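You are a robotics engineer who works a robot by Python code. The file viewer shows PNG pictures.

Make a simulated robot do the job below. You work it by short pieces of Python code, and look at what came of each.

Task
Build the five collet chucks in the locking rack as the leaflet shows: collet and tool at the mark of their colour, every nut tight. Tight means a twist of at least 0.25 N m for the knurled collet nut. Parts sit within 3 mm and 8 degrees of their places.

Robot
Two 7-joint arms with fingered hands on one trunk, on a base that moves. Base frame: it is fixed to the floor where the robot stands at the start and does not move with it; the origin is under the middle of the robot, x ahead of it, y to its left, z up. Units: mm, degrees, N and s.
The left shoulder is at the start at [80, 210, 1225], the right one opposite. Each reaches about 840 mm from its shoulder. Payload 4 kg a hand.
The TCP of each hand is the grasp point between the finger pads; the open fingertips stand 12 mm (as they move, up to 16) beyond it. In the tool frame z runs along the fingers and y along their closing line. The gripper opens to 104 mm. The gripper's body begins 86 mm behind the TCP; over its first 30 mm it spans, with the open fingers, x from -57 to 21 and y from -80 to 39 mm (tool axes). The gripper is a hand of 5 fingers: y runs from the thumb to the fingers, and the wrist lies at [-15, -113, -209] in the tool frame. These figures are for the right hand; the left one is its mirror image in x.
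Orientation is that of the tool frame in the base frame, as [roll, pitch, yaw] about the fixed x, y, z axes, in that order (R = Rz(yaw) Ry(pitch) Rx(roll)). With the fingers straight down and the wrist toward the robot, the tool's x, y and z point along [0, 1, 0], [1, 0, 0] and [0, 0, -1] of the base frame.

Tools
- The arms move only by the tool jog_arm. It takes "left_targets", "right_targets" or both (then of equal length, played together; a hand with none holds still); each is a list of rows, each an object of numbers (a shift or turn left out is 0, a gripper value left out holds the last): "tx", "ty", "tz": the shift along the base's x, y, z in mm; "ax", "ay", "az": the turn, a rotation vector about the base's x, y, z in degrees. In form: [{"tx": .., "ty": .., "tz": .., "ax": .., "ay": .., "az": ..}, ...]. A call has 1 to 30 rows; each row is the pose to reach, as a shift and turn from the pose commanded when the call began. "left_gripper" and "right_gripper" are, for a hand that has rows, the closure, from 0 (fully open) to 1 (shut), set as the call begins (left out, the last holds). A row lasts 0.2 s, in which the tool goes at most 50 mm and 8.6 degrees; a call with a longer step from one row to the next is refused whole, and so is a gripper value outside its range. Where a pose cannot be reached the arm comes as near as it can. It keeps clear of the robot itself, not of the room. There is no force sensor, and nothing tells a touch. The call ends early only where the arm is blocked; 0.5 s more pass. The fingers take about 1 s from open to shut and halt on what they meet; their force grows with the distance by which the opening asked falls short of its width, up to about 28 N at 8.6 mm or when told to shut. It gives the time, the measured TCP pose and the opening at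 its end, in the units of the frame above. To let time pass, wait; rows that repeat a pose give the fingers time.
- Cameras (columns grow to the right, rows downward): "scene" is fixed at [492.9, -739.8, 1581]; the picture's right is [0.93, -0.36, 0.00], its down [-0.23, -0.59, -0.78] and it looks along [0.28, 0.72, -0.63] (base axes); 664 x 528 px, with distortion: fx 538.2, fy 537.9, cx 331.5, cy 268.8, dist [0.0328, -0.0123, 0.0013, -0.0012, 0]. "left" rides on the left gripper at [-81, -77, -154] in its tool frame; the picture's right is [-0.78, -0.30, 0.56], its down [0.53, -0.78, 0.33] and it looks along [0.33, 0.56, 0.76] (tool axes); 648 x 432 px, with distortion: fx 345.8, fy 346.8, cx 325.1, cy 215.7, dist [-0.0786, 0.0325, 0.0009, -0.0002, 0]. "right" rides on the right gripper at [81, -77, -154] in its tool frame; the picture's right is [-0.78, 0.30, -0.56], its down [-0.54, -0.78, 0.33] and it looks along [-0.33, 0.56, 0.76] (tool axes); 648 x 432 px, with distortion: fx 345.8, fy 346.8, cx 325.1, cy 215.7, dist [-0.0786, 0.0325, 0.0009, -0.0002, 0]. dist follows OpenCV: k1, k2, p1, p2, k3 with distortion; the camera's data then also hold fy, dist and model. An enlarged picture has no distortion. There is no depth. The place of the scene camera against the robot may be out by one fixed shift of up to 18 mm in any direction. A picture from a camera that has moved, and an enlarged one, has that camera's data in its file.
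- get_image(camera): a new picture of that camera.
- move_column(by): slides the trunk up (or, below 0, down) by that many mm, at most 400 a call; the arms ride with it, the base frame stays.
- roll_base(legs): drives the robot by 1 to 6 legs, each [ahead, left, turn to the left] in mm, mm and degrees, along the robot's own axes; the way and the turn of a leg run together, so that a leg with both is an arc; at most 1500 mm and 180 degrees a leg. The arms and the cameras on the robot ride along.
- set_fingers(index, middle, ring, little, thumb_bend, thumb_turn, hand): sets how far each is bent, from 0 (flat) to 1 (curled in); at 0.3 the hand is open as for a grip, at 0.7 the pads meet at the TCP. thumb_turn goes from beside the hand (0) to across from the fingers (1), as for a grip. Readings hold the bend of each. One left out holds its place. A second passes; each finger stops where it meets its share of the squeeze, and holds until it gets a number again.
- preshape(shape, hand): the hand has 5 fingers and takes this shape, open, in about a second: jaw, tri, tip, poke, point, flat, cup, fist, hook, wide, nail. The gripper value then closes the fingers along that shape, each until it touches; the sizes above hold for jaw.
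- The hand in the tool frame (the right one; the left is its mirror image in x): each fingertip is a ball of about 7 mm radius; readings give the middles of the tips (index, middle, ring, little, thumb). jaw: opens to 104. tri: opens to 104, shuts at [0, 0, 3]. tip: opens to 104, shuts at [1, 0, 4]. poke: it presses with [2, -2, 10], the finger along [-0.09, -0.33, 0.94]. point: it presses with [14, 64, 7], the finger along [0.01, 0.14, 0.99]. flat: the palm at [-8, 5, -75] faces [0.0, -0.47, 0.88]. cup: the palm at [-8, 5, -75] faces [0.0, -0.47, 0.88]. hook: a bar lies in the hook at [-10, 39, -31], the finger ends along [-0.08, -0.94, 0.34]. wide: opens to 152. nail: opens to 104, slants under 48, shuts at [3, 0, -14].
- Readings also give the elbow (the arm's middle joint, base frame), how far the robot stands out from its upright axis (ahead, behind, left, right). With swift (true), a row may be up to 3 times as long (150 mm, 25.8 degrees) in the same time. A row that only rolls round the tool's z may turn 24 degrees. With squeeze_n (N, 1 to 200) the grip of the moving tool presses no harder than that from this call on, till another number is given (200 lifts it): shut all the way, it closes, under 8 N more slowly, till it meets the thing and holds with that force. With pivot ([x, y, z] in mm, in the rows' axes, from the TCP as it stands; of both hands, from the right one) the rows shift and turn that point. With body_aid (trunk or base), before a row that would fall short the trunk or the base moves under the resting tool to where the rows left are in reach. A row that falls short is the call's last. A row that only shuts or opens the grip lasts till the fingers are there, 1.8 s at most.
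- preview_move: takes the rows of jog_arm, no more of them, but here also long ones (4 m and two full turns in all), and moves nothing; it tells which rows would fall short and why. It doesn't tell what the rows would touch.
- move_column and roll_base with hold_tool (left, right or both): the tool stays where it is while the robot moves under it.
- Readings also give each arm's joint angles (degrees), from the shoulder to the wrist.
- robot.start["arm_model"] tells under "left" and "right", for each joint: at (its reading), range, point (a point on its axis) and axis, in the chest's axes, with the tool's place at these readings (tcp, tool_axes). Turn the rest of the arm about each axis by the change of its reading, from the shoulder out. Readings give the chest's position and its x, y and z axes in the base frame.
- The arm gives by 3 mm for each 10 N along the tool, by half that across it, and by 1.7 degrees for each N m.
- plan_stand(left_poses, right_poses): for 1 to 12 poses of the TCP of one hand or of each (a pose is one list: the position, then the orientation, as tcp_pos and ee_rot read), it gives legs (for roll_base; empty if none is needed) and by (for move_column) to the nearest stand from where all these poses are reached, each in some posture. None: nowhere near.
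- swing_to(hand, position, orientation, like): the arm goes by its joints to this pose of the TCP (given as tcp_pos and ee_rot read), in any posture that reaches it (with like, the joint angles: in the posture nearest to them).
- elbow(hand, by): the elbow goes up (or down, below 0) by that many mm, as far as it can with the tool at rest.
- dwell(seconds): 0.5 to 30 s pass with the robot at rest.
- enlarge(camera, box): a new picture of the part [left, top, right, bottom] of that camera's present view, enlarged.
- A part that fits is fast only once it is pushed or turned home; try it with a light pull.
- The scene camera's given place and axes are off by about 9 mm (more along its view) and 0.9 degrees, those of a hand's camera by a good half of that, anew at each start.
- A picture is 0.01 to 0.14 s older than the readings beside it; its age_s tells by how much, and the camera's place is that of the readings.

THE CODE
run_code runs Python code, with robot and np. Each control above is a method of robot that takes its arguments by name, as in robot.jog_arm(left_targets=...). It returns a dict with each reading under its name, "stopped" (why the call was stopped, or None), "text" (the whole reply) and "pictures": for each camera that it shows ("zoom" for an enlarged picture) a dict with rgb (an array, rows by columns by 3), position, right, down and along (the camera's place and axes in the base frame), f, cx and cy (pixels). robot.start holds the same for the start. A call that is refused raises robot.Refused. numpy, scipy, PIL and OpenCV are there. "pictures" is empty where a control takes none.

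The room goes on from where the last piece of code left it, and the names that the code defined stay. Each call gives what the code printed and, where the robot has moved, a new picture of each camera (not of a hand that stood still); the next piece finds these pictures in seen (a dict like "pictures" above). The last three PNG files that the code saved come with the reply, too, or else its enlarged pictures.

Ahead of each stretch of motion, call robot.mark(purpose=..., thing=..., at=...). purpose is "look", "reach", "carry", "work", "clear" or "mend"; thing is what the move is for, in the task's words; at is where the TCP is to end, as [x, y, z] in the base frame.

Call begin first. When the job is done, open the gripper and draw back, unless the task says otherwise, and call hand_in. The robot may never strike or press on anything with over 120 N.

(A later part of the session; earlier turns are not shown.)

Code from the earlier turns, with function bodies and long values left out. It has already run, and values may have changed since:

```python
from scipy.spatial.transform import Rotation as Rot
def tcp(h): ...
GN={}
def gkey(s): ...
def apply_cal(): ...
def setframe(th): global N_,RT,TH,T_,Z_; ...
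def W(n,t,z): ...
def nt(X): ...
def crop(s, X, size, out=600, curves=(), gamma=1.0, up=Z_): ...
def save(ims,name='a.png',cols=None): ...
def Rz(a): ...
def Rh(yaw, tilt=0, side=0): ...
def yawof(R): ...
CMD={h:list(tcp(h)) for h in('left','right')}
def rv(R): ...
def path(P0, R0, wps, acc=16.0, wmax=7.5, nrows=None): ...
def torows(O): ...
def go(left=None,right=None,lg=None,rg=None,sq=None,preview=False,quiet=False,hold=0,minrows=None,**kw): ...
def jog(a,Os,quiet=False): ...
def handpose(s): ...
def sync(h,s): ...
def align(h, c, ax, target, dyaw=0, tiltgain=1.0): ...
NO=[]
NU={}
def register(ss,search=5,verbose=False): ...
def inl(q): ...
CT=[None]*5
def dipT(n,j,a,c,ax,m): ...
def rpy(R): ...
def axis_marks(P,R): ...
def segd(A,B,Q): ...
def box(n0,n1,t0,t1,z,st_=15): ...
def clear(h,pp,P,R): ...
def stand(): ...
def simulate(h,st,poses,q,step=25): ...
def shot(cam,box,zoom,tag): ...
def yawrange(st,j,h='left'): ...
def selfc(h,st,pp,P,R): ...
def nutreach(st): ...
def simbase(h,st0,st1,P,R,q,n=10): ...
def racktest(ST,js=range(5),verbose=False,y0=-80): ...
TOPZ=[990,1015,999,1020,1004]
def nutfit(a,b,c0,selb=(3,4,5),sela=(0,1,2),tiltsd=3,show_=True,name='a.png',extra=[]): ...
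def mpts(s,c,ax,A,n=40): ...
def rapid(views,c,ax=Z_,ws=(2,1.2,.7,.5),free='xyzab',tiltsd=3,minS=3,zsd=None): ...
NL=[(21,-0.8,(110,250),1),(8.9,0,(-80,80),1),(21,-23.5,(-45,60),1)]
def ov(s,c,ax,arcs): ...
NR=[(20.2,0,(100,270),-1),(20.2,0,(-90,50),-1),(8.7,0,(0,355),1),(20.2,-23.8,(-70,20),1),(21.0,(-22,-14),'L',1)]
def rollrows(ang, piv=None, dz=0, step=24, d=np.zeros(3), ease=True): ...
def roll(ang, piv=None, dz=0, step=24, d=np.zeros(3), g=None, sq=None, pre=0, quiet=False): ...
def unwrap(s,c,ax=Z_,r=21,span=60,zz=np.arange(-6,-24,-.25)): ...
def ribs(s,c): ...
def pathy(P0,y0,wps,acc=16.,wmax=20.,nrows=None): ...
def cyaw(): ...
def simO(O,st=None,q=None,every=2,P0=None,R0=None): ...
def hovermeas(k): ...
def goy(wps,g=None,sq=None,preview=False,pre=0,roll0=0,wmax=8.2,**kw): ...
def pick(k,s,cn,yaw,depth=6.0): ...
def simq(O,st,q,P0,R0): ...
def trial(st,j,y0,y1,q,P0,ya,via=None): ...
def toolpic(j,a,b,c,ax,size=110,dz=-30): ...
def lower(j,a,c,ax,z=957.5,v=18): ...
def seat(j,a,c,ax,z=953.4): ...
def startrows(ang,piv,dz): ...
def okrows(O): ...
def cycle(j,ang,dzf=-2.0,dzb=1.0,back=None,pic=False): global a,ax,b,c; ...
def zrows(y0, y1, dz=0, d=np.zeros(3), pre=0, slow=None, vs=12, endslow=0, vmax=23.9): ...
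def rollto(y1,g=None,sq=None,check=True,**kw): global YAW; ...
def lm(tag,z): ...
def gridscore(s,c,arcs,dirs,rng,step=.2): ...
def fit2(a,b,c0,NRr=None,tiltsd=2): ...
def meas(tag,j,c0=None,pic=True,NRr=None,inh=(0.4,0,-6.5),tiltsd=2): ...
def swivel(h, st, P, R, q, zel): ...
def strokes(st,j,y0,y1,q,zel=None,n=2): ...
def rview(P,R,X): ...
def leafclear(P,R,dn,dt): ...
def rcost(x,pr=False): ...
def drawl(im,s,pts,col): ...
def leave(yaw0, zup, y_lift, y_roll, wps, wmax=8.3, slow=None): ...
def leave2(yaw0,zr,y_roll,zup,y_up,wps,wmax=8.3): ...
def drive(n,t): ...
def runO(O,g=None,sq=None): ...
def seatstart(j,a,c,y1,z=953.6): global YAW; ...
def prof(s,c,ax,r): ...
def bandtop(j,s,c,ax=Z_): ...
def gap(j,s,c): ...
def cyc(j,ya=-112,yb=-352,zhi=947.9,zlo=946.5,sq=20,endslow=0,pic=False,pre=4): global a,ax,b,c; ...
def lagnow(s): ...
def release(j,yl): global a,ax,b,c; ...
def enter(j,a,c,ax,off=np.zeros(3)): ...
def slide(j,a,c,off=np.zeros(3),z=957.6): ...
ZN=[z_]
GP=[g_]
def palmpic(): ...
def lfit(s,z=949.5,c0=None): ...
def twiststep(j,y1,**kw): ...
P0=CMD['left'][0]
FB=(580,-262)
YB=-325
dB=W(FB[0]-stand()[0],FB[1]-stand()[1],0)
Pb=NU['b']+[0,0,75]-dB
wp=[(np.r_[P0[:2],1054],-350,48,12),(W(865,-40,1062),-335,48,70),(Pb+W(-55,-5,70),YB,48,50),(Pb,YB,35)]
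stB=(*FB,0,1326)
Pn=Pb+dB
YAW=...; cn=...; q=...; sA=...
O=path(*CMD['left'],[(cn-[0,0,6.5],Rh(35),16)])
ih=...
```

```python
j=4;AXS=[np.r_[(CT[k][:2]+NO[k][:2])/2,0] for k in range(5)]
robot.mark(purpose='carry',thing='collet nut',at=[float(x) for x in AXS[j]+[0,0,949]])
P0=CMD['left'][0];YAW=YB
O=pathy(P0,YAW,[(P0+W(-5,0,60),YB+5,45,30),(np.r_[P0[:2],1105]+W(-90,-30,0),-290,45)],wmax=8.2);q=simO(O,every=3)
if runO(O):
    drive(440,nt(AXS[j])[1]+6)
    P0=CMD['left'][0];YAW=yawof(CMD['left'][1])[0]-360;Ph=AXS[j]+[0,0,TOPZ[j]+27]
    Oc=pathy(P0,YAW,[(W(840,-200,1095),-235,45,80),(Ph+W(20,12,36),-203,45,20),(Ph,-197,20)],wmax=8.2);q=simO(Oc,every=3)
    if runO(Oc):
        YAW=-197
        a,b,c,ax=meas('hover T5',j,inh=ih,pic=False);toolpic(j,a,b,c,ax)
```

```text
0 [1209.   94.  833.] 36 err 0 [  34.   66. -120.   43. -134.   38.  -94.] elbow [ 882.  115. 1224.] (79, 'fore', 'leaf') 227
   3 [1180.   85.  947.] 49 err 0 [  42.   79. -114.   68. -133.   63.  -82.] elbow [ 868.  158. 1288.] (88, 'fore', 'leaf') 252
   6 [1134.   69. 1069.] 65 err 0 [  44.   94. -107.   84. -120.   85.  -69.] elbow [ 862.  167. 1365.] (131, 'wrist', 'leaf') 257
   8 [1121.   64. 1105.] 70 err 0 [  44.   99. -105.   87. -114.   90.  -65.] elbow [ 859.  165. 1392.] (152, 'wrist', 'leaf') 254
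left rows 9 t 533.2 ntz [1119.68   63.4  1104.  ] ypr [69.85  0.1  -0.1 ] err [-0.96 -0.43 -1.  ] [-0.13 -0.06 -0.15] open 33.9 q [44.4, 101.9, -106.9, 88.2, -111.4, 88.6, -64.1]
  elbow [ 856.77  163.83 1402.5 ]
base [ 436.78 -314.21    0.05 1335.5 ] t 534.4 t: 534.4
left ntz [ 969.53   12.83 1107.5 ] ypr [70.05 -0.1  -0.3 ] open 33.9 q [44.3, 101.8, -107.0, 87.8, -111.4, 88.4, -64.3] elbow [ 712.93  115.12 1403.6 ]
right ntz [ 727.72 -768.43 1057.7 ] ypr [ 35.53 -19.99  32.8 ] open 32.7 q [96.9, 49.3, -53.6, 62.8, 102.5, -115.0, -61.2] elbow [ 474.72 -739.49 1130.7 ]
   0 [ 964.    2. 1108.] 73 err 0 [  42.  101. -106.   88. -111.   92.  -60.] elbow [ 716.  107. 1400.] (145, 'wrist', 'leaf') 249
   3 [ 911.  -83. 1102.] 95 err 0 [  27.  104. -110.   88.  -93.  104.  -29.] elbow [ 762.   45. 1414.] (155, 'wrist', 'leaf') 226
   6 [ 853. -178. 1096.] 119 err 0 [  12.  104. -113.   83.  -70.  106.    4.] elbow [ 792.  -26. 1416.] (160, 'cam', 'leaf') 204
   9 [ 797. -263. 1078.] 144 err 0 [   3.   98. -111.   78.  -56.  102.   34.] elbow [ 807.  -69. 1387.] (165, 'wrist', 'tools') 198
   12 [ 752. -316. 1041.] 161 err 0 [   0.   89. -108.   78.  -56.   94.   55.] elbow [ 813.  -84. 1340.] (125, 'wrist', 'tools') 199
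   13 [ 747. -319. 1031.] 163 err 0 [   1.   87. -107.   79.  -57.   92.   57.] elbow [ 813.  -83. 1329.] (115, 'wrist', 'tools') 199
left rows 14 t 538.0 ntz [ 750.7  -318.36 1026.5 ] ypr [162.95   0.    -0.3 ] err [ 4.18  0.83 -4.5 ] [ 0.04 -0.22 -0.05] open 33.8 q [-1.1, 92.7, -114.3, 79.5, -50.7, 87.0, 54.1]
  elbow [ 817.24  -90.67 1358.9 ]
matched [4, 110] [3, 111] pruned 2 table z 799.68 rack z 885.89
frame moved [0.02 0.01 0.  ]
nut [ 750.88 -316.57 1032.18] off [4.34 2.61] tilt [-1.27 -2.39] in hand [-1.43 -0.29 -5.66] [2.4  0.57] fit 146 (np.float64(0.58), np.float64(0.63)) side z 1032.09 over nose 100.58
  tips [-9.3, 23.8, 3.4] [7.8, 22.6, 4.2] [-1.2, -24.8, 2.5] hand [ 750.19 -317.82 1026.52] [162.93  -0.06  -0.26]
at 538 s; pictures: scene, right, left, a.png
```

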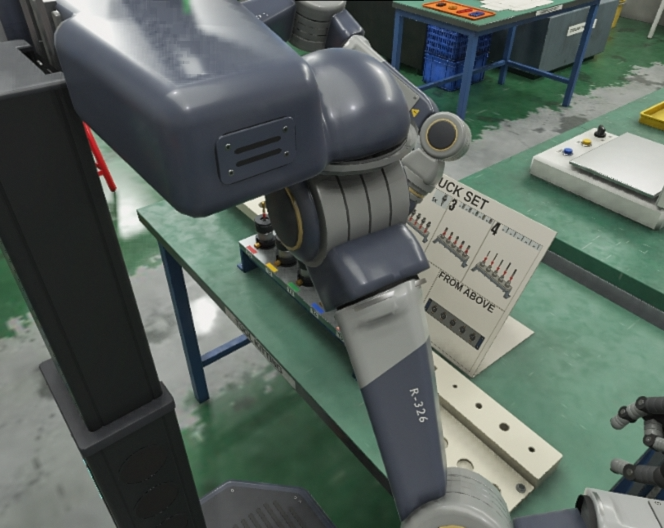

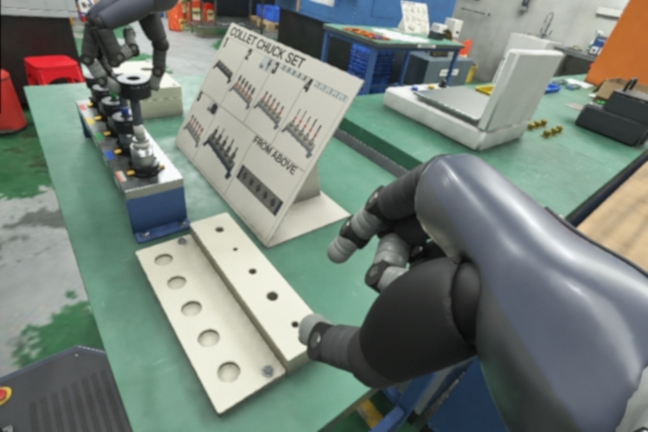

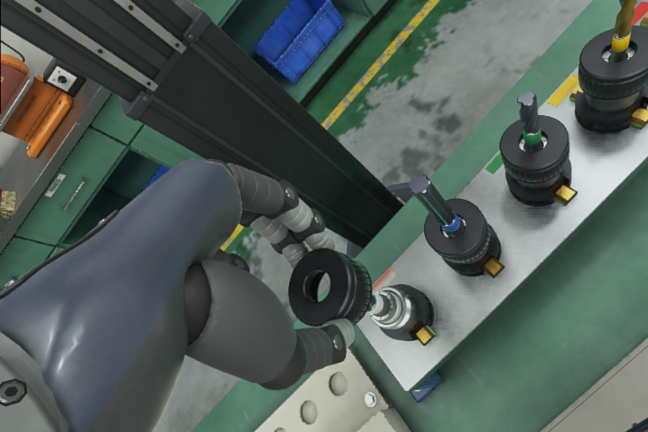

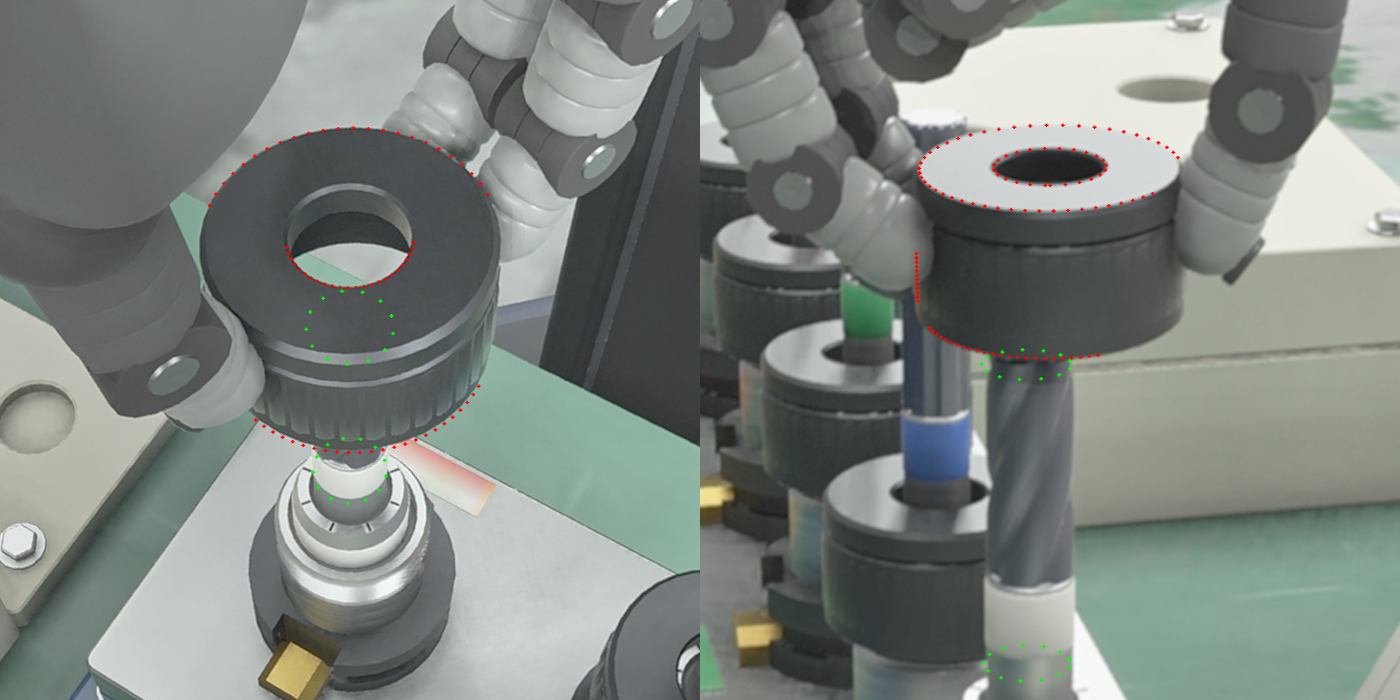

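```python
NR2=[(20.2,0,(90,270),-1),(20.2,0,(-90,90),-1),(8.7,0,(0,355),1),(20.2,-23.8,(-75,75),1),(21.0,(-22,-15),'R',1)]
for t0 in((0,0),(-1,-2.4),(0,1.5),(1,-1)):
    ax0=W(np.radians(t0[0]),np.radians(t0[1]),1);o=rapid([(a,NL),(b,NR2)],c,ax=ax0,ws=(1.2,.8,.6,.5),tiltsd=6);print(nt(o[0]),np.degrees(nt(o[1])[:2]),round(inl(o[2])),o[2])
o2=rapid([(b,NR2)],c,ws=(1.2,.8,.6,.5),tiltsd=6,free='xzab');print('right only',nt(o2[0]),np.degrees(nt(o2[1])[:2]),o2[2])
o3=rapid([(a,NL)],c,ws=(1.2,.8,.6,.5),tiltsd=6,free='xyab');print('left only',nt(o3[0]),np.degrees(nt(o3[1])[:2]),o3[2])
print(GN.get(gkey(a)))
save([crop(a,c-[0,0,12],60,700,ov(a,o[0],o[1],NL),gamma=.6),crop(b,c-[0,0,12],60,700,ov(b,o[0],o[1],NR2),gamma=.6)])
```

```text
[ 750.61 -316.87 1032.32] [-1.12 -2.51] 144 {(284, 0): (36, -0.33, 0.03), (284, 1): (27, -0.21, 0.16), (284, 2): (40, -0.02, 0.03), (285, 0): (16, -0.09, 0.09), (285, 1): (40, -0.01, 0.01), (285, 2): (40, 0.0, 0.08), (285, 3): (34, 0.16, 0.12), (285, 4): (11, -0.44, 0.0)}
[ 750.61 -316.84 1032.32] [-1.   -2.53] 140 {(284, 0): (35, -0.33, 0.03), (284, 1): (27, -0.22, 0.11), (284, 2): (40, -0.02, 0.02), (285, 0): (16, -0.15, 0.12), (285, 1): (40, -0.02, 0.04), (285, 2): (39, 0.01, 0.08), (285, 3): (32, 0.17, 0.08), (285, 4): (16, -0.38, 0.04)}
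[ 750.58 -316.85 1032.3 ] [-1.1  -2.49] 127 {(284, 0): (36, -0.32, 0.04), (284, 1): (30, -0.16, 0.19), (284, 2): (40, -0.03, 0.03), (285, 0): (16, -0.15, 0.13), (285, 1): (40, -0.03, 0.06), (285, 2): (40, 0.04, 0.14), (285, 3): (34, 0.16, 0.09), (285, 4): (14, -0.35, 0.08)}
[ 750.59 -316.84 1032.3 ] [-1.02 -2.48] 146 {(284, 0): (37, -0.36, 0.04), (284, 1): (33, -0.21, 0.14), (284, 2): (40, -0.03, 0.04), (285, 0): (16, -0.1, 0.09), (285, 1): (40, -0.01, 0.01), (285, 2): (40, 0.04, 0.12), (285, 3): (34, 0.08, 0.08), (285, 4): (13, -0.23, 0.17)}
right only [ 750.55 -316.47 1032.17] [-0.66 -2.43] {(285, 0): (14, -0.21, 0.12), (285, 1): (40, -0.01, 0.04), (285, 2): (38, 0.03, 0.12), (285, 3): (30, 0.08, 0.08), (285, 4): (17, -0.03, 0.09)}
left only [ 750.35 -317.26 1032.18] [-3.01 -3.66] {(284, 0): (40, -0.08, 0.09), (284, 1): (34, 0.05, 0.15), (284, 2): (39, -0.06, 0.08)}
[-0.31 -0.32  0.3   0.01  0.08  0.05]
at 538 s; pictures: a.png
```

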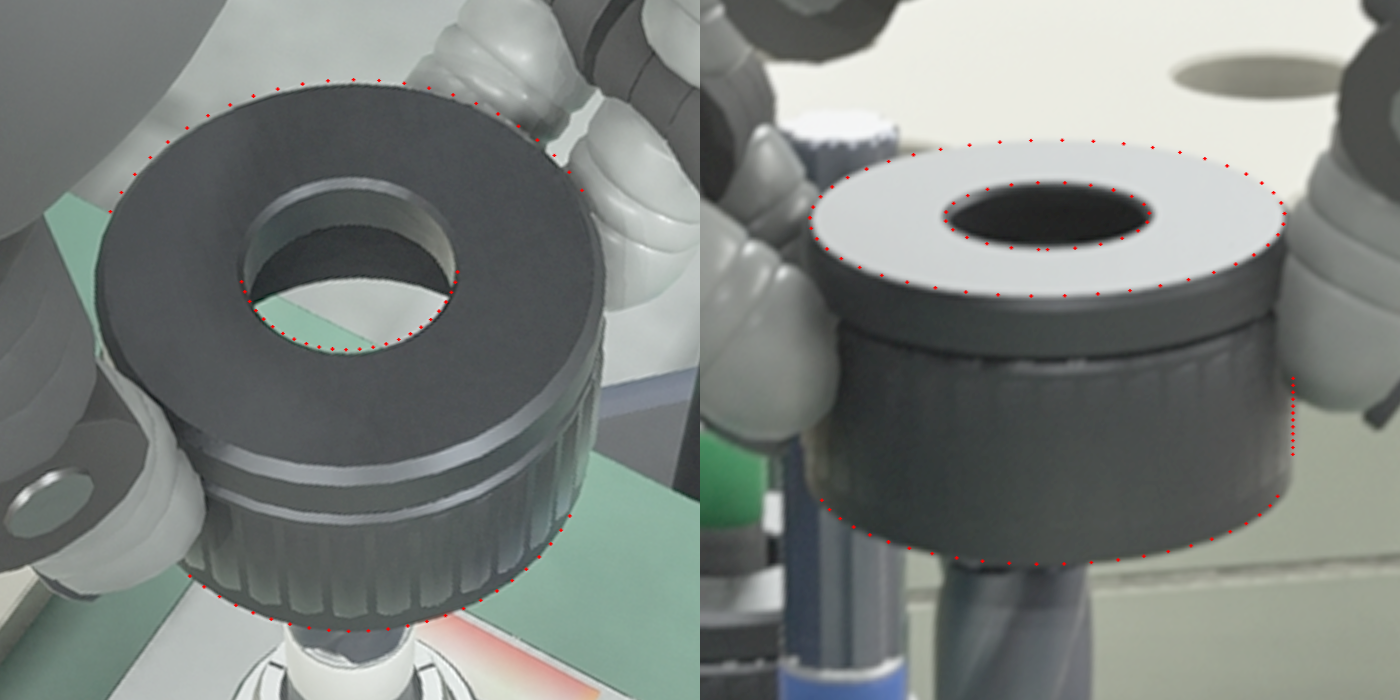

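```python
c,ax=o[0],o[1];sync('left',a);A=AXS[j]+W(.5,0,0)
P1,R1=align('left',c,ax,A+[0,0,TOPZ[j]+28],tiltgain=.9);P2=P1+[0,0,-18.5]
r=go(left=[(P1,R1,10,3),(P2,R1,12)])
a,b,c,ax=meas('in T5',j,inh=(-1.4,-.3,-5.7),pic=False,NRr=NR2);toolpic(j,a,b,c,ax,70,-12)
```

```text
sync left [ 3.66  1.36 -4.48] [ 0.01 -0.15 -0.07]
left rows 4 t 539.2 ntz [ 746.19 -320.86 1008.3 ] ypr [162.83  -0.4    2.3 ] err [-0.35 -0.47  0.53] [-0.12  0.15 -0.09] open 33.8 q [-0.3, 89.9, -114.9, 79.1, -51.8, 84.7, 51.6]
matched [4, 115] [4, 115] pruned 3 table z 799.68 rack z 885.89
frame moved [ 0. -0.  0.]
nut [ 747.34 -318.67 1013.34] off [0.8  0.52] tilt [ 0.19 -0.05] in hand [-1.41  0.05 -5.69] [2.29 0.19] fit 155 (np.float64(0.67), np.float64(0.73)) side z 1013.34 over nose 81.74
  tips [-9.3, 23.8, 3.4] [7.8, 22.6, 4.2] [-0.3, -26.5, 2.4] hand [ 746.87 -320.24 1007.71] [162.89  -0.39   2.31]
at 539 s; pictures: scene, left, a.png
```

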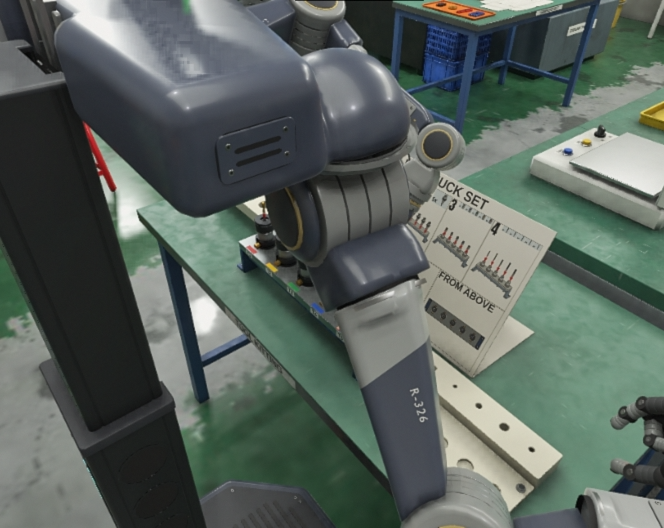

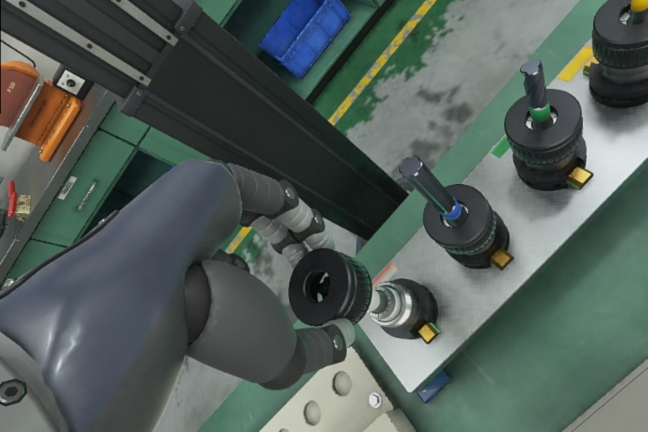

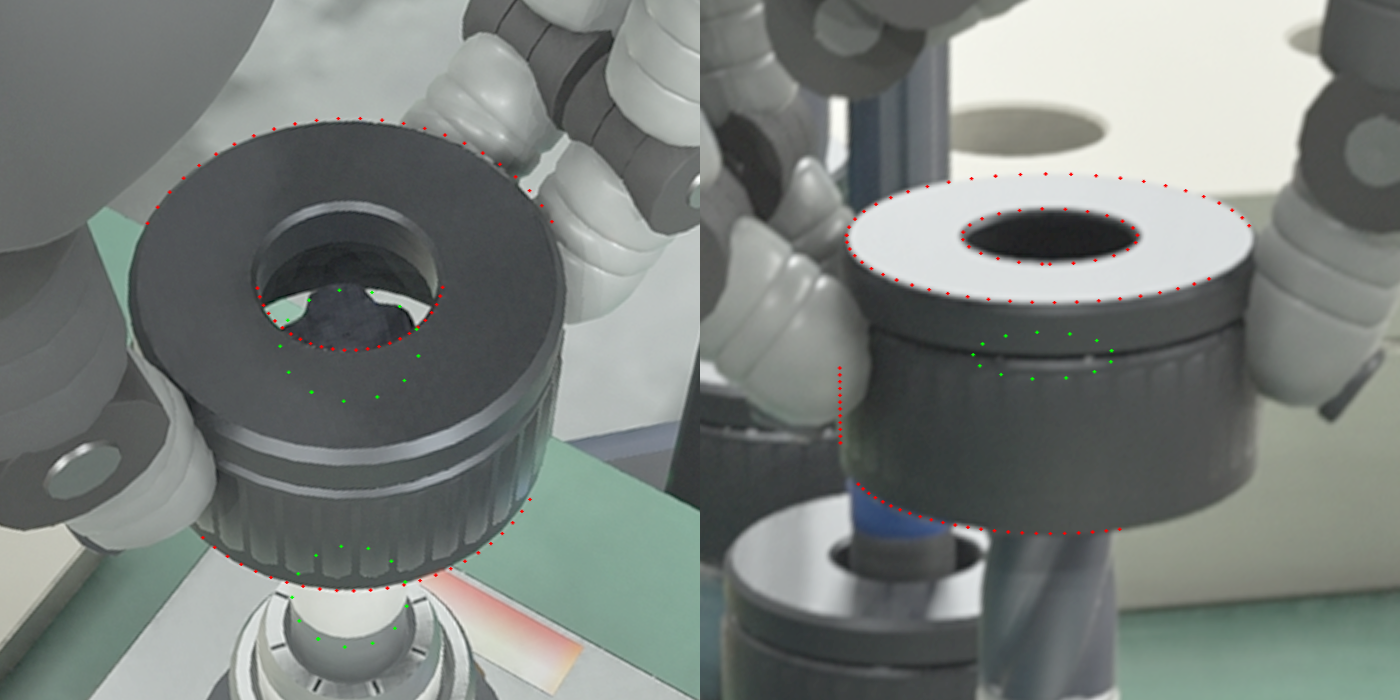

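```python
sync('left',a);P0,R=CMD['left'];P2=P0+(AXS[j]+W(.2,.1,957.6)-c)
r=go(left=[(P0+W(-.1,-.2,-11),R,5,3),(P2,R,13)])
a,b,c,ax=meas('low T5',j,inh=(-1.4,0,-5.7),pic=False,NRr=NR2);toolpic(j,a,b,c,ax,110,5)
```

```text
sync left [ 0.34  0.16 -0.06] [-0.12  0.15 -0.03]
left rows 6 t 540.8 ntz [ 747.76 -321.54  952.4 ] ypr [162.83  -0.4    2.3 ] err [ 1.5  -0.89  0.43] [ 0.01  0.01 -0.06] open 33.8 q [-2.5, 83.1, -118.7, 73.7, -55.4, 81.0, 48.4]
matched [2, 113] [2, 113] pruned 1 table z 799.68 rack z 885.89
frame moved [ 0.  0. -0.]
nut [ 747.38 -319.76  957.72] off [ 0.83 -0.57] tilt [0.04 0.12] in hand [-1.1  -0.03 -5.5 ] [2.14 0.39] fit 144 (np.float64(0.5), np.float64(0.7)) side z 956.91 over nose 26.12
  tips [-9.3, 23.8, 3.4] [7.8, 22.6, 4.2] [-0.3, -26.5, 2.4] hand [ 746.92 -321.    952.27] [162.84  -0.39   2.27]
at 541 s; pictures: scene, left, a.png
```

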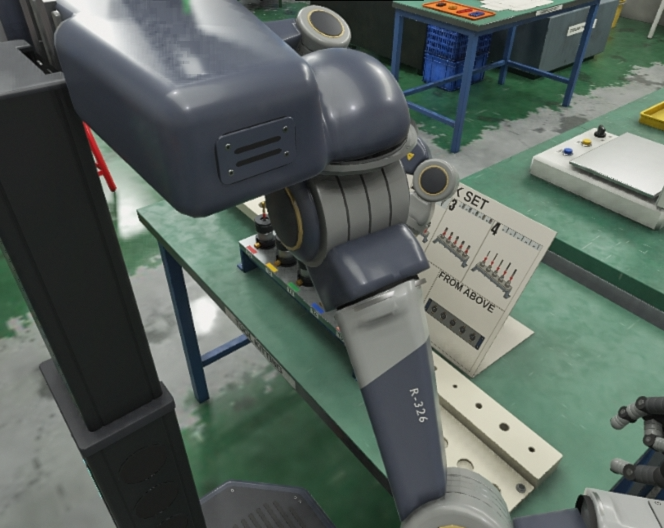

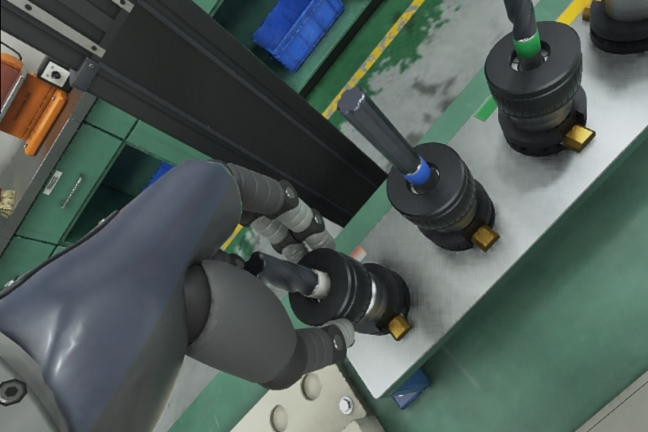

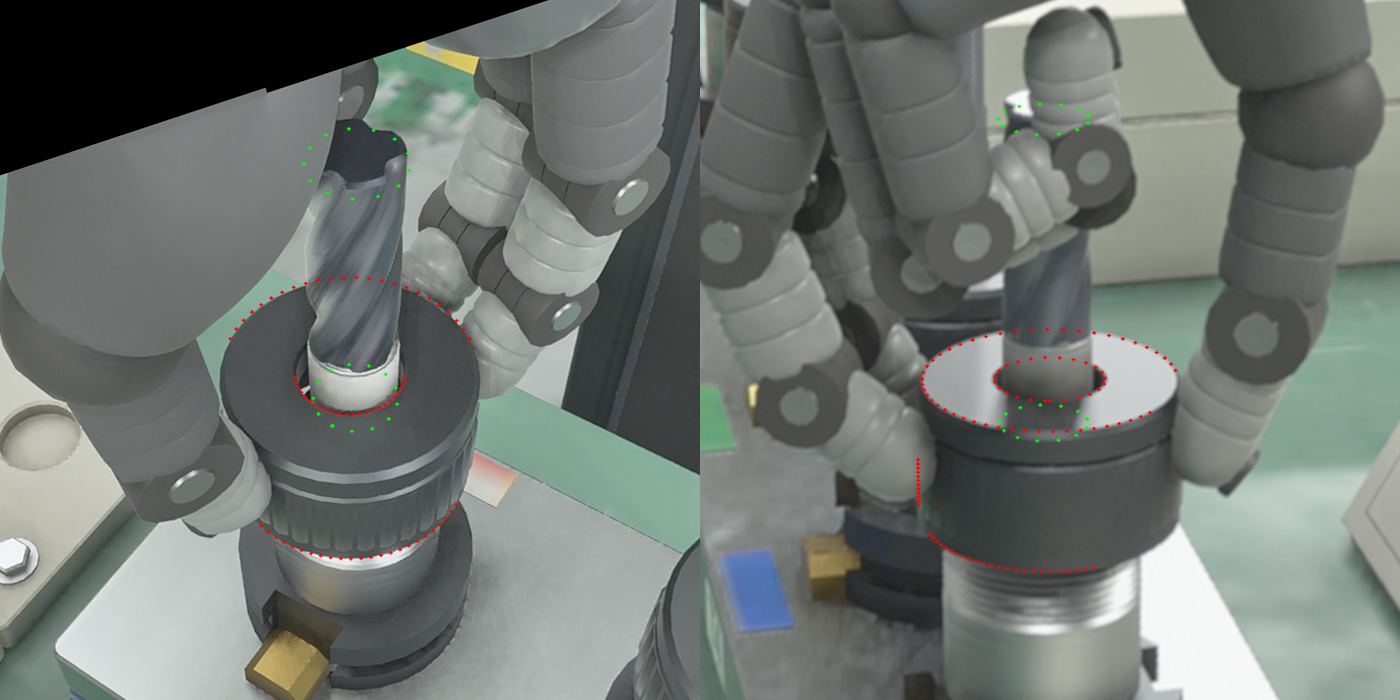

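```python
def seatstart(j,a,c,y1,z=953.8,vmax=23.9):
    global YAW
    A=np.r_[(CT[j][:2]+NO[j][:2])/2,0];d=A+[0,0,z]-c;piv=(c-CMD['left'][0])*[1,1,0]
    O1=np.array([np.r_[d*[1,1,u],0,0,0] for u in(.2,.6,1)]);O2=zrows(YAW,y1,dz=-.4,slow=(YAW,YAW-60),vs=min(12,vmax),vmax=vmax)
    for o in O2: o[:3]+=d+piv-Rz(o[5])@piv
    robot.mark(purpose='work',thing='collet nut',at=[float(x) for x in A+[0,0,949]])
    ok=runO(np.vstack([O1,O2]));YAW=y1 if ok else YAW;return ok
sync('left',a);YAW=cyaw();print(YAW)
try: seatstart(j,a,c,-360)
except robot.Refused as ex:
    print('refused',ex);seatstart(j,a,c,-360,vmax=8.4)
a,b,c,ax=meas('end T5',j,c0=AXS[j]+[0,0,954.9],pic=True,NRr=NR2)
```

```text
sync left [ 0.67 -0.34  0.3 ] [ 0.04 -0.02 -0.05]
-197.1600972801627
left rows 14 t 544.0 ntz [ 745.88 -317.74  948.1 ] ypr [ 0.05 -0.1   2.4 ] err [-0.73  0.14  0.15] [0.13 0.29 0.05] open 32.9 q [-16.4, 93.0, -137.5, 114.4, -133.8, 77.8, -31.5]
  elbow [ 807.24 -175.28 1360.7 ]
matched [41, 109] [42, 112] pruned 5 table z 799.68 rack z 885.88
frame moved [0.   0.01 0.  ]
nut [ 746.19 -319.35  954.88] off [-0.35 -0.17] tilt [-0.2   0.08] in hand [-0.87  0.25 -5.47] [ 2.53 -0.13] fit 129 (np.float64(0.68), np.float64(0.66)) side z 954.30 over nose 23.29
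  tips [-8.1, 23.5, 3.2] [8.8, 22.2, 4.4] [0.2, -25.2, 3.1] hand [ 745.95 -318.25  949.45] [-0.13 -0.07  2.45]
at 544 s; pictures: scene, left, a.png
```

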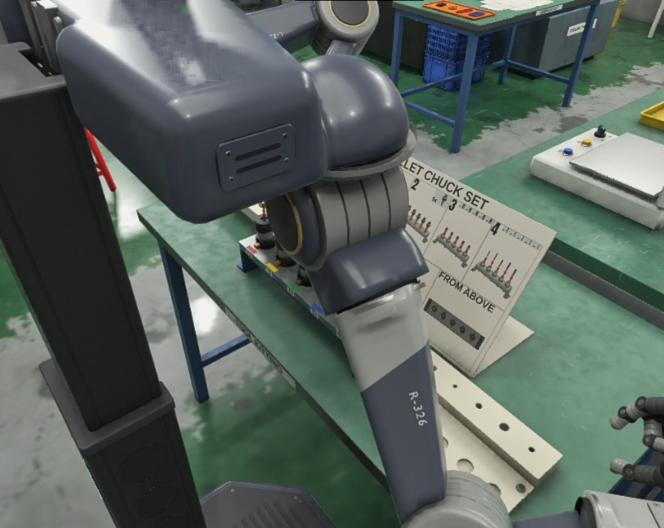

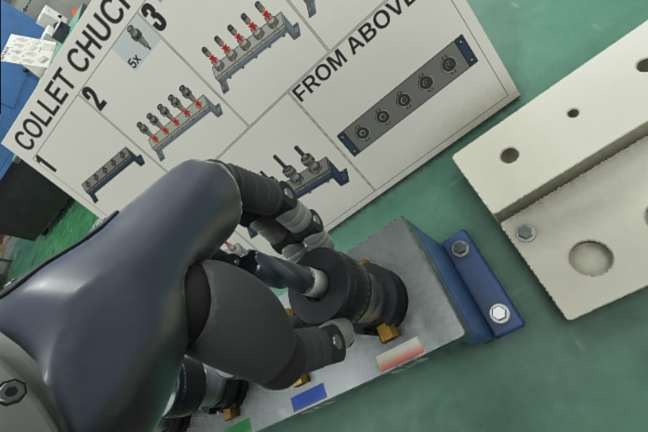

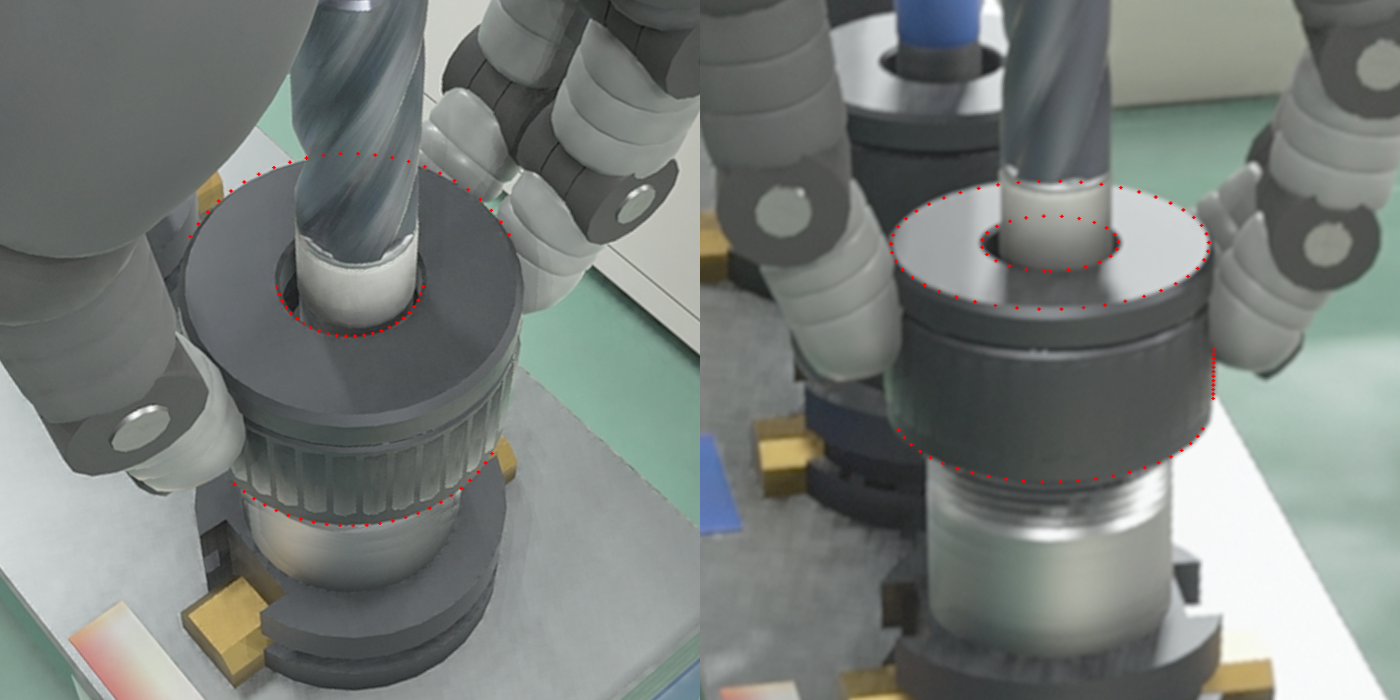

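```python
import inspect
print(YAW,CMD['left'][0],nt(CMD['left'][0]),yawof(CMD['left'][1]))
```

```text
-360 [806.54 -89.22 947.95] [ 746.61 -317.88  947.95] [-0.   -0.39  2.27]
at 544 s; pictures: none, as the robot has not moved
```

```python
print(ZN,GP,nt(c),nt(CT[4]),nt(NO[4]),nt(AXS[4]))
```

```text
[np.float64(955.0550395985055), np.float64(953.9356096341371), 953.0, np.float64(952.0474400470102), np.float64(950.4936738953161), np.float64(948.5909286472378)] [9.8, 11.0, 12.0, 12.9, 14.3, 16.2] [ 746.19 -319.35  954.88] [ 746.63 -319.18  943.74] [ 746.47 -319.19  931.6 ] [ 746.52 -319.19    0.  ]
at 544 s; pictures: none, as the robot has not moved
```

```python
j=4;NR_old=NR;NR=NR2
g_,z_=gap(j,b,c);ZN=[z_];GP=[g_];print(ZN,GP)
A=np.r_[(CT[j][:2]+NO[j][:2])/2,0]
robot.mark(purpose='work',thing='collet nut',at=[float(x) for x in A+[0,0,948]])
e=(A-handpose(a)[0])*[1,1,0]*.5
O=zrows(YAW,-105,dz=949.5-CMD['left'][0][2],d=e,pre=3)
lv=np.radians(rv(Rh(0)@CMD['left'][1].T));print(np.degrees(lv))
O2=O.copy()
for i,o in enumerate(O):
    u=min(1,max(0,(i)/2.));Rr=Rz(o[5])@Rot.from_rotvec(lv*u).as_matrix();v=np.degrees(Rot.from_matrix(Rr).as_rotvec());an=np.linalg.norm(v)
    if v[2]<0 and o[5]>90: v=v/an*(an-360)
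    O2[i,3:]=v
print(O2.round(1))
if okrows(O2):
    r=jog({'left_targets':torows(O2),'left_gripper':.47},{'left':O2});YAW=-105
    if not r.get('stopped'):
        ok=rollto(-362,g=1.0,sq=13,pre=4,dz=948.0-CMD['left'][0][2])
        a,b,c,ax=meas('end',j,c0=A+[0,0,953.9]);g_,z_=gap(j,b,c);ZN.append(z_);GP.append(g_);print(ZN,GP,'lag',lagnow(a))
```

```text
[np.float64(954.8451765580942)] [11.2]
[-2.28 -0.28 -0.01]
[[  0.   -0.    0.    0.    0.    0.6]
 [  0.   -0.    0.   -1.1  -0.2   1.7]
 [  0.   -0.    0.   -2.3  -0.3   3.1]
 [  0.   -0.    0.1  -2.2  -0.6  15.3]
 [  0.1  -0.1   0.2  -2.1  -1.   37. ]
 [  0.1  -0.1   0.4  -1.9  -1.5  60.4]
 [  0.1  -0.1   0.5  -1.7  -1.9  83.8]
 [  0.2  -0.2   0.7  -1.3  -2.3 107.2]
 [  0.2  -0.2   0.8  -0.9  -2.8 130.7]
 [  0.3  -0.2   0.9  -0.3  -3.2 154.1]
 [  0.3  -0.3   1.1   0.4  -3.5 177.5]
 [  0.3  -0.3   1.2   1.2  -3.9 200.9]
 [  0.4  -0.3   1.4   2.4  -4.2 224.3]
 [  0.4  -0.3   1.5   3.7  -4.5 244.7]
 [  0.4  -0.4   1.5   4.5  -4.6 254.9]]
left rows 15 t 547.6 ntz [ 746.33 -317.98  950.7 ] ypr [-105.05    0.3    -0.1 ] err [-0.58  0.36  1.2 ] [ 0.32  0.02 -0.05] open 55.0 q [36.3, 66.6, -111.8, 103.3, -94.1, 45.9, 137.7]
to -362 rows 16 dt 3.7 ntz [ 745.51 -320.34  948.8 ] yaw [-2.35  0.2   0.2 ] err [-1.4 -2.   0.8] [ 0.21  0.19 -0.35] open 34.2 tips [[-9.2, 22.7, 3.8], [9.4, 24.2, 2.9], [-0.2, -26.2, 3.0]] q [-14.8, 92.5, -139.2, 115.2, -138.7, 75.4, -30.6]
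matched [40, 108] [40, 110] pruned 4 table z 799.68 rack z 885.88
frame moved [-0.  0. -0.]
nut [ 746.28 -319.13  953.78] off [-0.26  0.05] tilt [-0.17 -0.01] in hand [ 1.49 -0.14 -4.44] [ 0.24 -0.33] fit 131 (np.float64(0.64), np.float64(0.74)) side z 953.10 over nose 22.19
  tips [-9.2, 22.7, 3.8] [9.4, 24.2, 2.9] [-0.2, -26.2, 3.0] hand [ 746.35 -320.61  949.34] [-2.31  0.16  0.25]
[np.float64(954.8451765580942), np.float64(953.8106079577656)] [11.2, 12.25] lag -0.31311891591025187
at 551 s; pictures: scene, a.png
```

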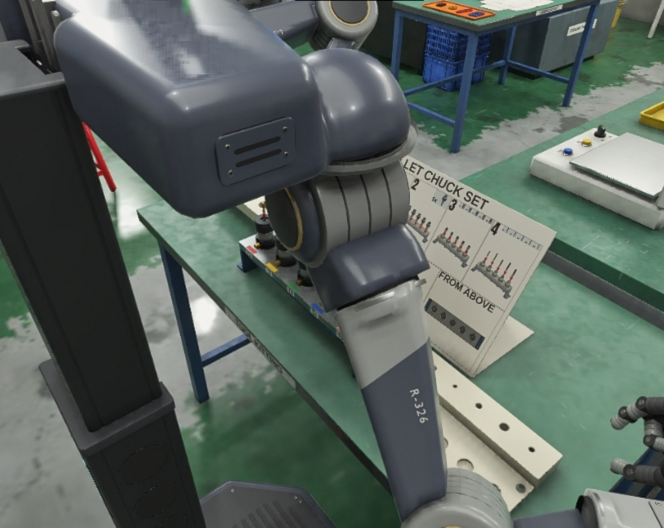

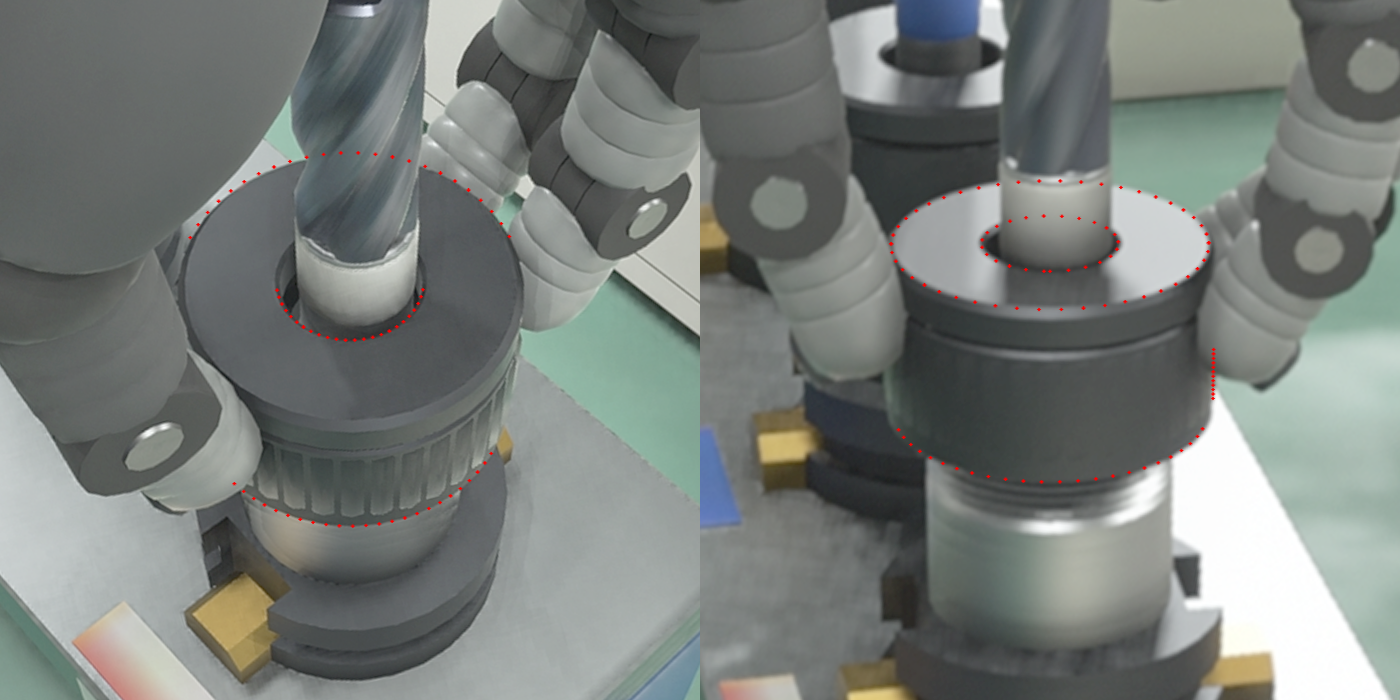

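```python
for k in range(3):
    ok=cyc(j,ya=-105,yb=-362,sq=13,zhi=948.8,zlo=947.2,pic=(k==2))
    if not ok: print('stop');break
```

```text
to -105 rows 14 dt 3.3 ntz [ 745.83 -318.25  949.6 ] yaw [-105.15    0.2     0.1 ] err [-1.16 -0.48  0.8 ] [ 0.17 -0.15 -0.15] open 55.2 tips [[-7.8, 34.6, 4.4], [9.4, 35.1, 3.1], [-0.7, -35.8, 3.3]] q [36.5, 66.4, -111.8, 103.3, -94.5, 45.9, 137.6]
to -362 rows 16 dt 3.6 ntz [ 748.05 -318.5   949.2 ] yaw [-1.85  0.2   0.1 ] err [ 1.06 -0.73  2.  ] [0.11 0.2  0.15] open 33.6 tips [[-8.5, 23.0, 3.8], [9.0, 24.2, 3.2], [-0.4, -25.0, 3.5]] q [-14.8, 92.7, -139.2, 115.4, -138.5, 75.4, -30.1]
matched [41, 107] [40, 109] pruned 3 table z 799.68 rack z 885.88
frame moved [ 0.01  0.01 -0.  ]
nut [ 747.1  -316.88  953.38] off [0.54 2.3 ] tilt [0.48 1.76] in hand [ 2.73  0.2  -4.15] [1.83 0.27] fit 143 (np.float64(0.58), np.float64(0.68)) side z 954.18 over nose 21.79
  tips [-8.5, 23.0, 3.8] [9.0, 24.2, 3.2] [-0.4, -25.0, 3.5] hand [ 746.81 -319.6   949.23] [-1.72  0.16  0.05]
Z [954.85 953.81 953.83] gap [11.2, 12.25, 14.1] band z 967.93 lag 0.28
to -105 rows 14 dt 3.1 ntz [ 746.76 -318.63  951.5 ] yaw [-104.75    0.4    -0.3 ] err [-0.23 -0.86  2.7 ] [0.46 0.19 0.25] open 55.4 tips [[-8.9, 34.6, 3.9], [9.0, 33.4, 5.1], [-0.5, -35.3, 3.1]] q [34.5, 70.8, -114.5, 103.5, -90.9, 41.6, 138.5]
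to -362 rows 16 dt 3.5 ntz [ 747.14 -319.79  949.3 ] yaw [-1.95  0.2   0.1 ] err [ 0.15 -2.02  2.1 ] [0.11 0.2  0.05] open 32.5 tips [[-9.3, 22.0, 3.2], [8.8, 24.8, 3.5], [-0.9, -24.5, 2.9]] q [-15.4, 93.7, -139.7, 115.6, -137.9, 74.8, -29.5]
matched [41, 111] [41, 111] pruned 2 table z 799.68 rack z 885.88
frame moved [ 0.  0. -0.]
nut [ 746.84 -317.39  952.35] off [0.27 1.79] tilt [0.22 1.61] in hand [ 2.13 -0.26 -3.15] [ 1.64 -0.01] fit 134 (np.float64(0.55), np.float64(0.7)) side z 953.00 over nose 20.75
  tips [-9.3, 22.0, 3.2] [8.8, 24.8, 3.5] [-0.9, -24.5, 2.9] hand [ 747.02 -319.52  949.19] [-1.86  0.18  0.02]
Z [954.85 953.81 953.83 953.12] gap [11.2, 12.25, 14.1, 14.65] band z 967.77 lag 0.14
to -105 rows 14 dt 3.3 ntz [ 745.61 -318.29  950.5 ] yaw [-105.05    0.3    -0.2 ] err [-1.38 -0.51  1.7 ] [ 0.34  0.12 -0.05] open 55.3 tips [[-8.9, 35.2, 3.5], [9.4, 34.2, 4.3], [0.8, -36.2, 2.3]] q [35.6, 68.6, -112.9, 103.4, -92.4, 44.2, 137.7]
to -362 rows 16 dt 3.6 ntz [ 746.57 -318.89  950.  ] yaw [-2.35  0.3   0.  ] err [-0.42 -1.12  2.8 ] [ 0.01  0.3  -0.35] open 33.2 tips [[-9.1, 22.9, 4.7], [9.6, 22.9, 3.2], [-1.1, -26.2, 3.2]] q [-14.8, 93.6, -139.3, 116.0, -138.3, 75.0, -30.2]
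matched [40, 109] [39, 109] pruned 2 table z 799.68 rack z 885.87
frame moved [-0.  0. -0.]
nut [ 746.43 -319.01  950.66] off [-0.13  0.17] tilt [-0.27  0.26] in hand [ 0.19 -0.29 -1.81] [ 0.26 -0.54] fit 133 (np.float64(0.45), np.float64(0.66)) side z 950.09 over nose 19.07
  tips [-9.1, 22.9, 4.7] [9.6, 22.9, 3.2] [-1.1, -26.2, 3.2] hand [ 746.71 -319.21  948.85] [-2.24  0.26  0.02]
Z [954.85 953.81 953.83 953.12 950.79] gap [11.2, 12.25, 14.1, 14.65, 15.4] band z 966.19 lag -0.24
at 572 s; pictures: scene, a.png
```

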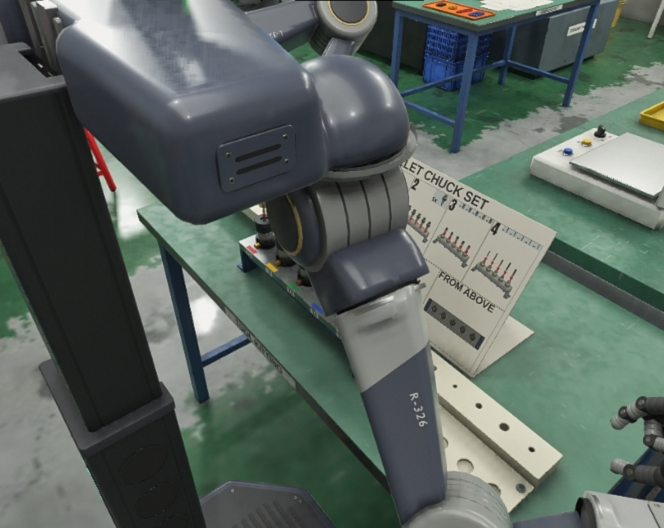

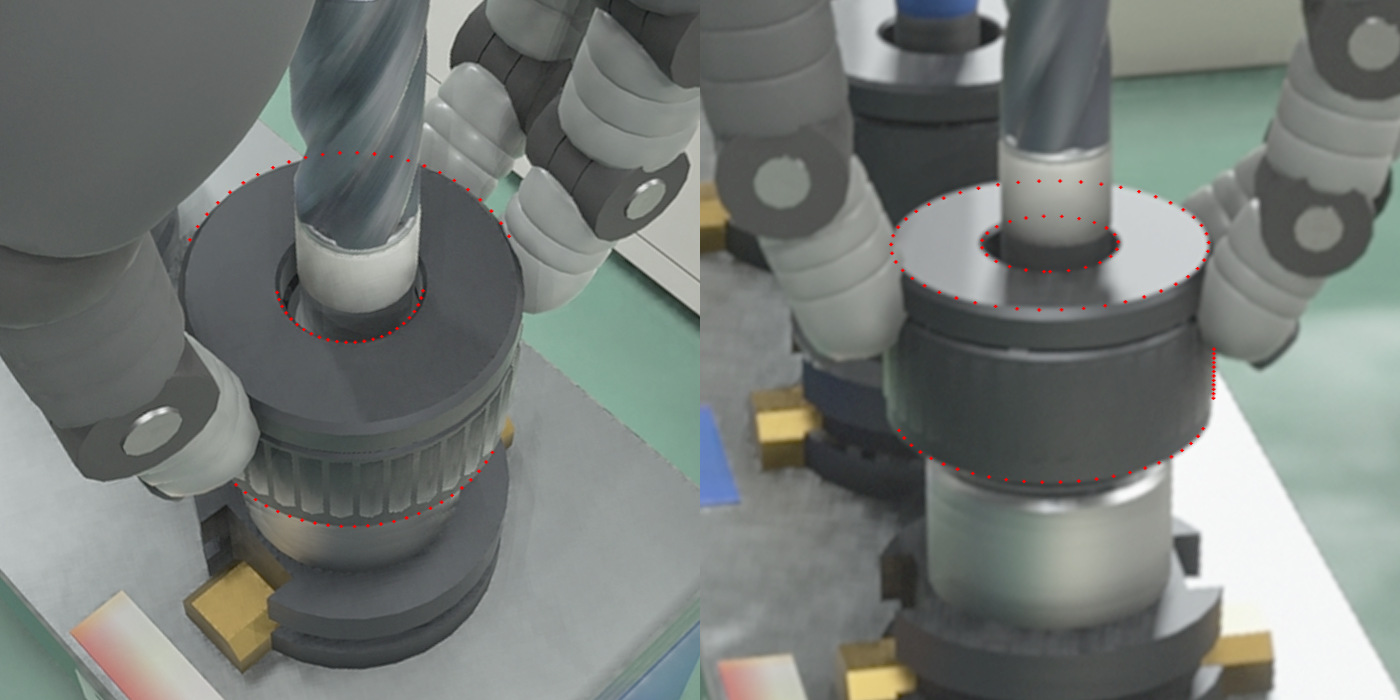

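```python
ok=cyc(j,ya=-105,yb=-362,sq=13,zhi=948.2,zlo=946.5,pic=True);print(ok,ribs(a,c))
```

```text
to -105 rows 14 dt 3.4 ntz [ 745.4 -317.6  949.7] yaw [-105.05    0.2    -0.3 ] err [-1.59  0.18  1.5 ] [ 0.27  0.24 -0.05] open 55.3 tips [[-9.2, 35.1, 3.8], [9.2, 34.1, 4.2], [-0.6, -36.3, 3.4]] q [36.1, 67.4, -112.6, 103.3, -93.4, 44.8, 137.6]
to -362 rows 16 dt 3.5 ntz [ 746.26 -318.9   947.6 ] yaw [-2.15  0.    0.3 ] err [-0.73 -1.13  1.1 ] [ 0.3  -0.01 -0.15] open 34.1 tips [[-9.1, 23.2, 3.4], [8.5, 23.7, 4.3], [-0.4, -25.7, 2.6]] q [-15.6, 92.6, -139.8, 115.0, -138.6, 75.4, -29.7]
matched [37, 110] [39, 111] pruned 2 table z 799.67 rack z 885.87
frame moved [-0.  0. -0.]
nut [ 746.43 -319.09  949.85] off [-0.13  0.09] tilt [-0.02  0.39] in hand [ 0.53 -0.15 -2.07] [0.63 0.06] fit 119 (np.float64(0.54), np.float64(0.71)) side z 949.16 over nose 18.27
  tips [-9.1, 23.2, 3.4] [8.5, 23.7, 4.3] [-0.4, -25.7, 2.6] hand [ 746.57 -319.62  947.77] [-2.12 -0.09  0.24]
Z [954.85 953.81 953.83 953.12 950.79 949.97] gap [11.2, 12.25, 14.1, 14.65, 15.4, 16.3] band z 966.27 lag -0.12
True {'world': 8.19, 'inhand': 0.31, 'yaw': -2.12, 'S': 0.67}
at 579 s; pictures: scene, a.png
```

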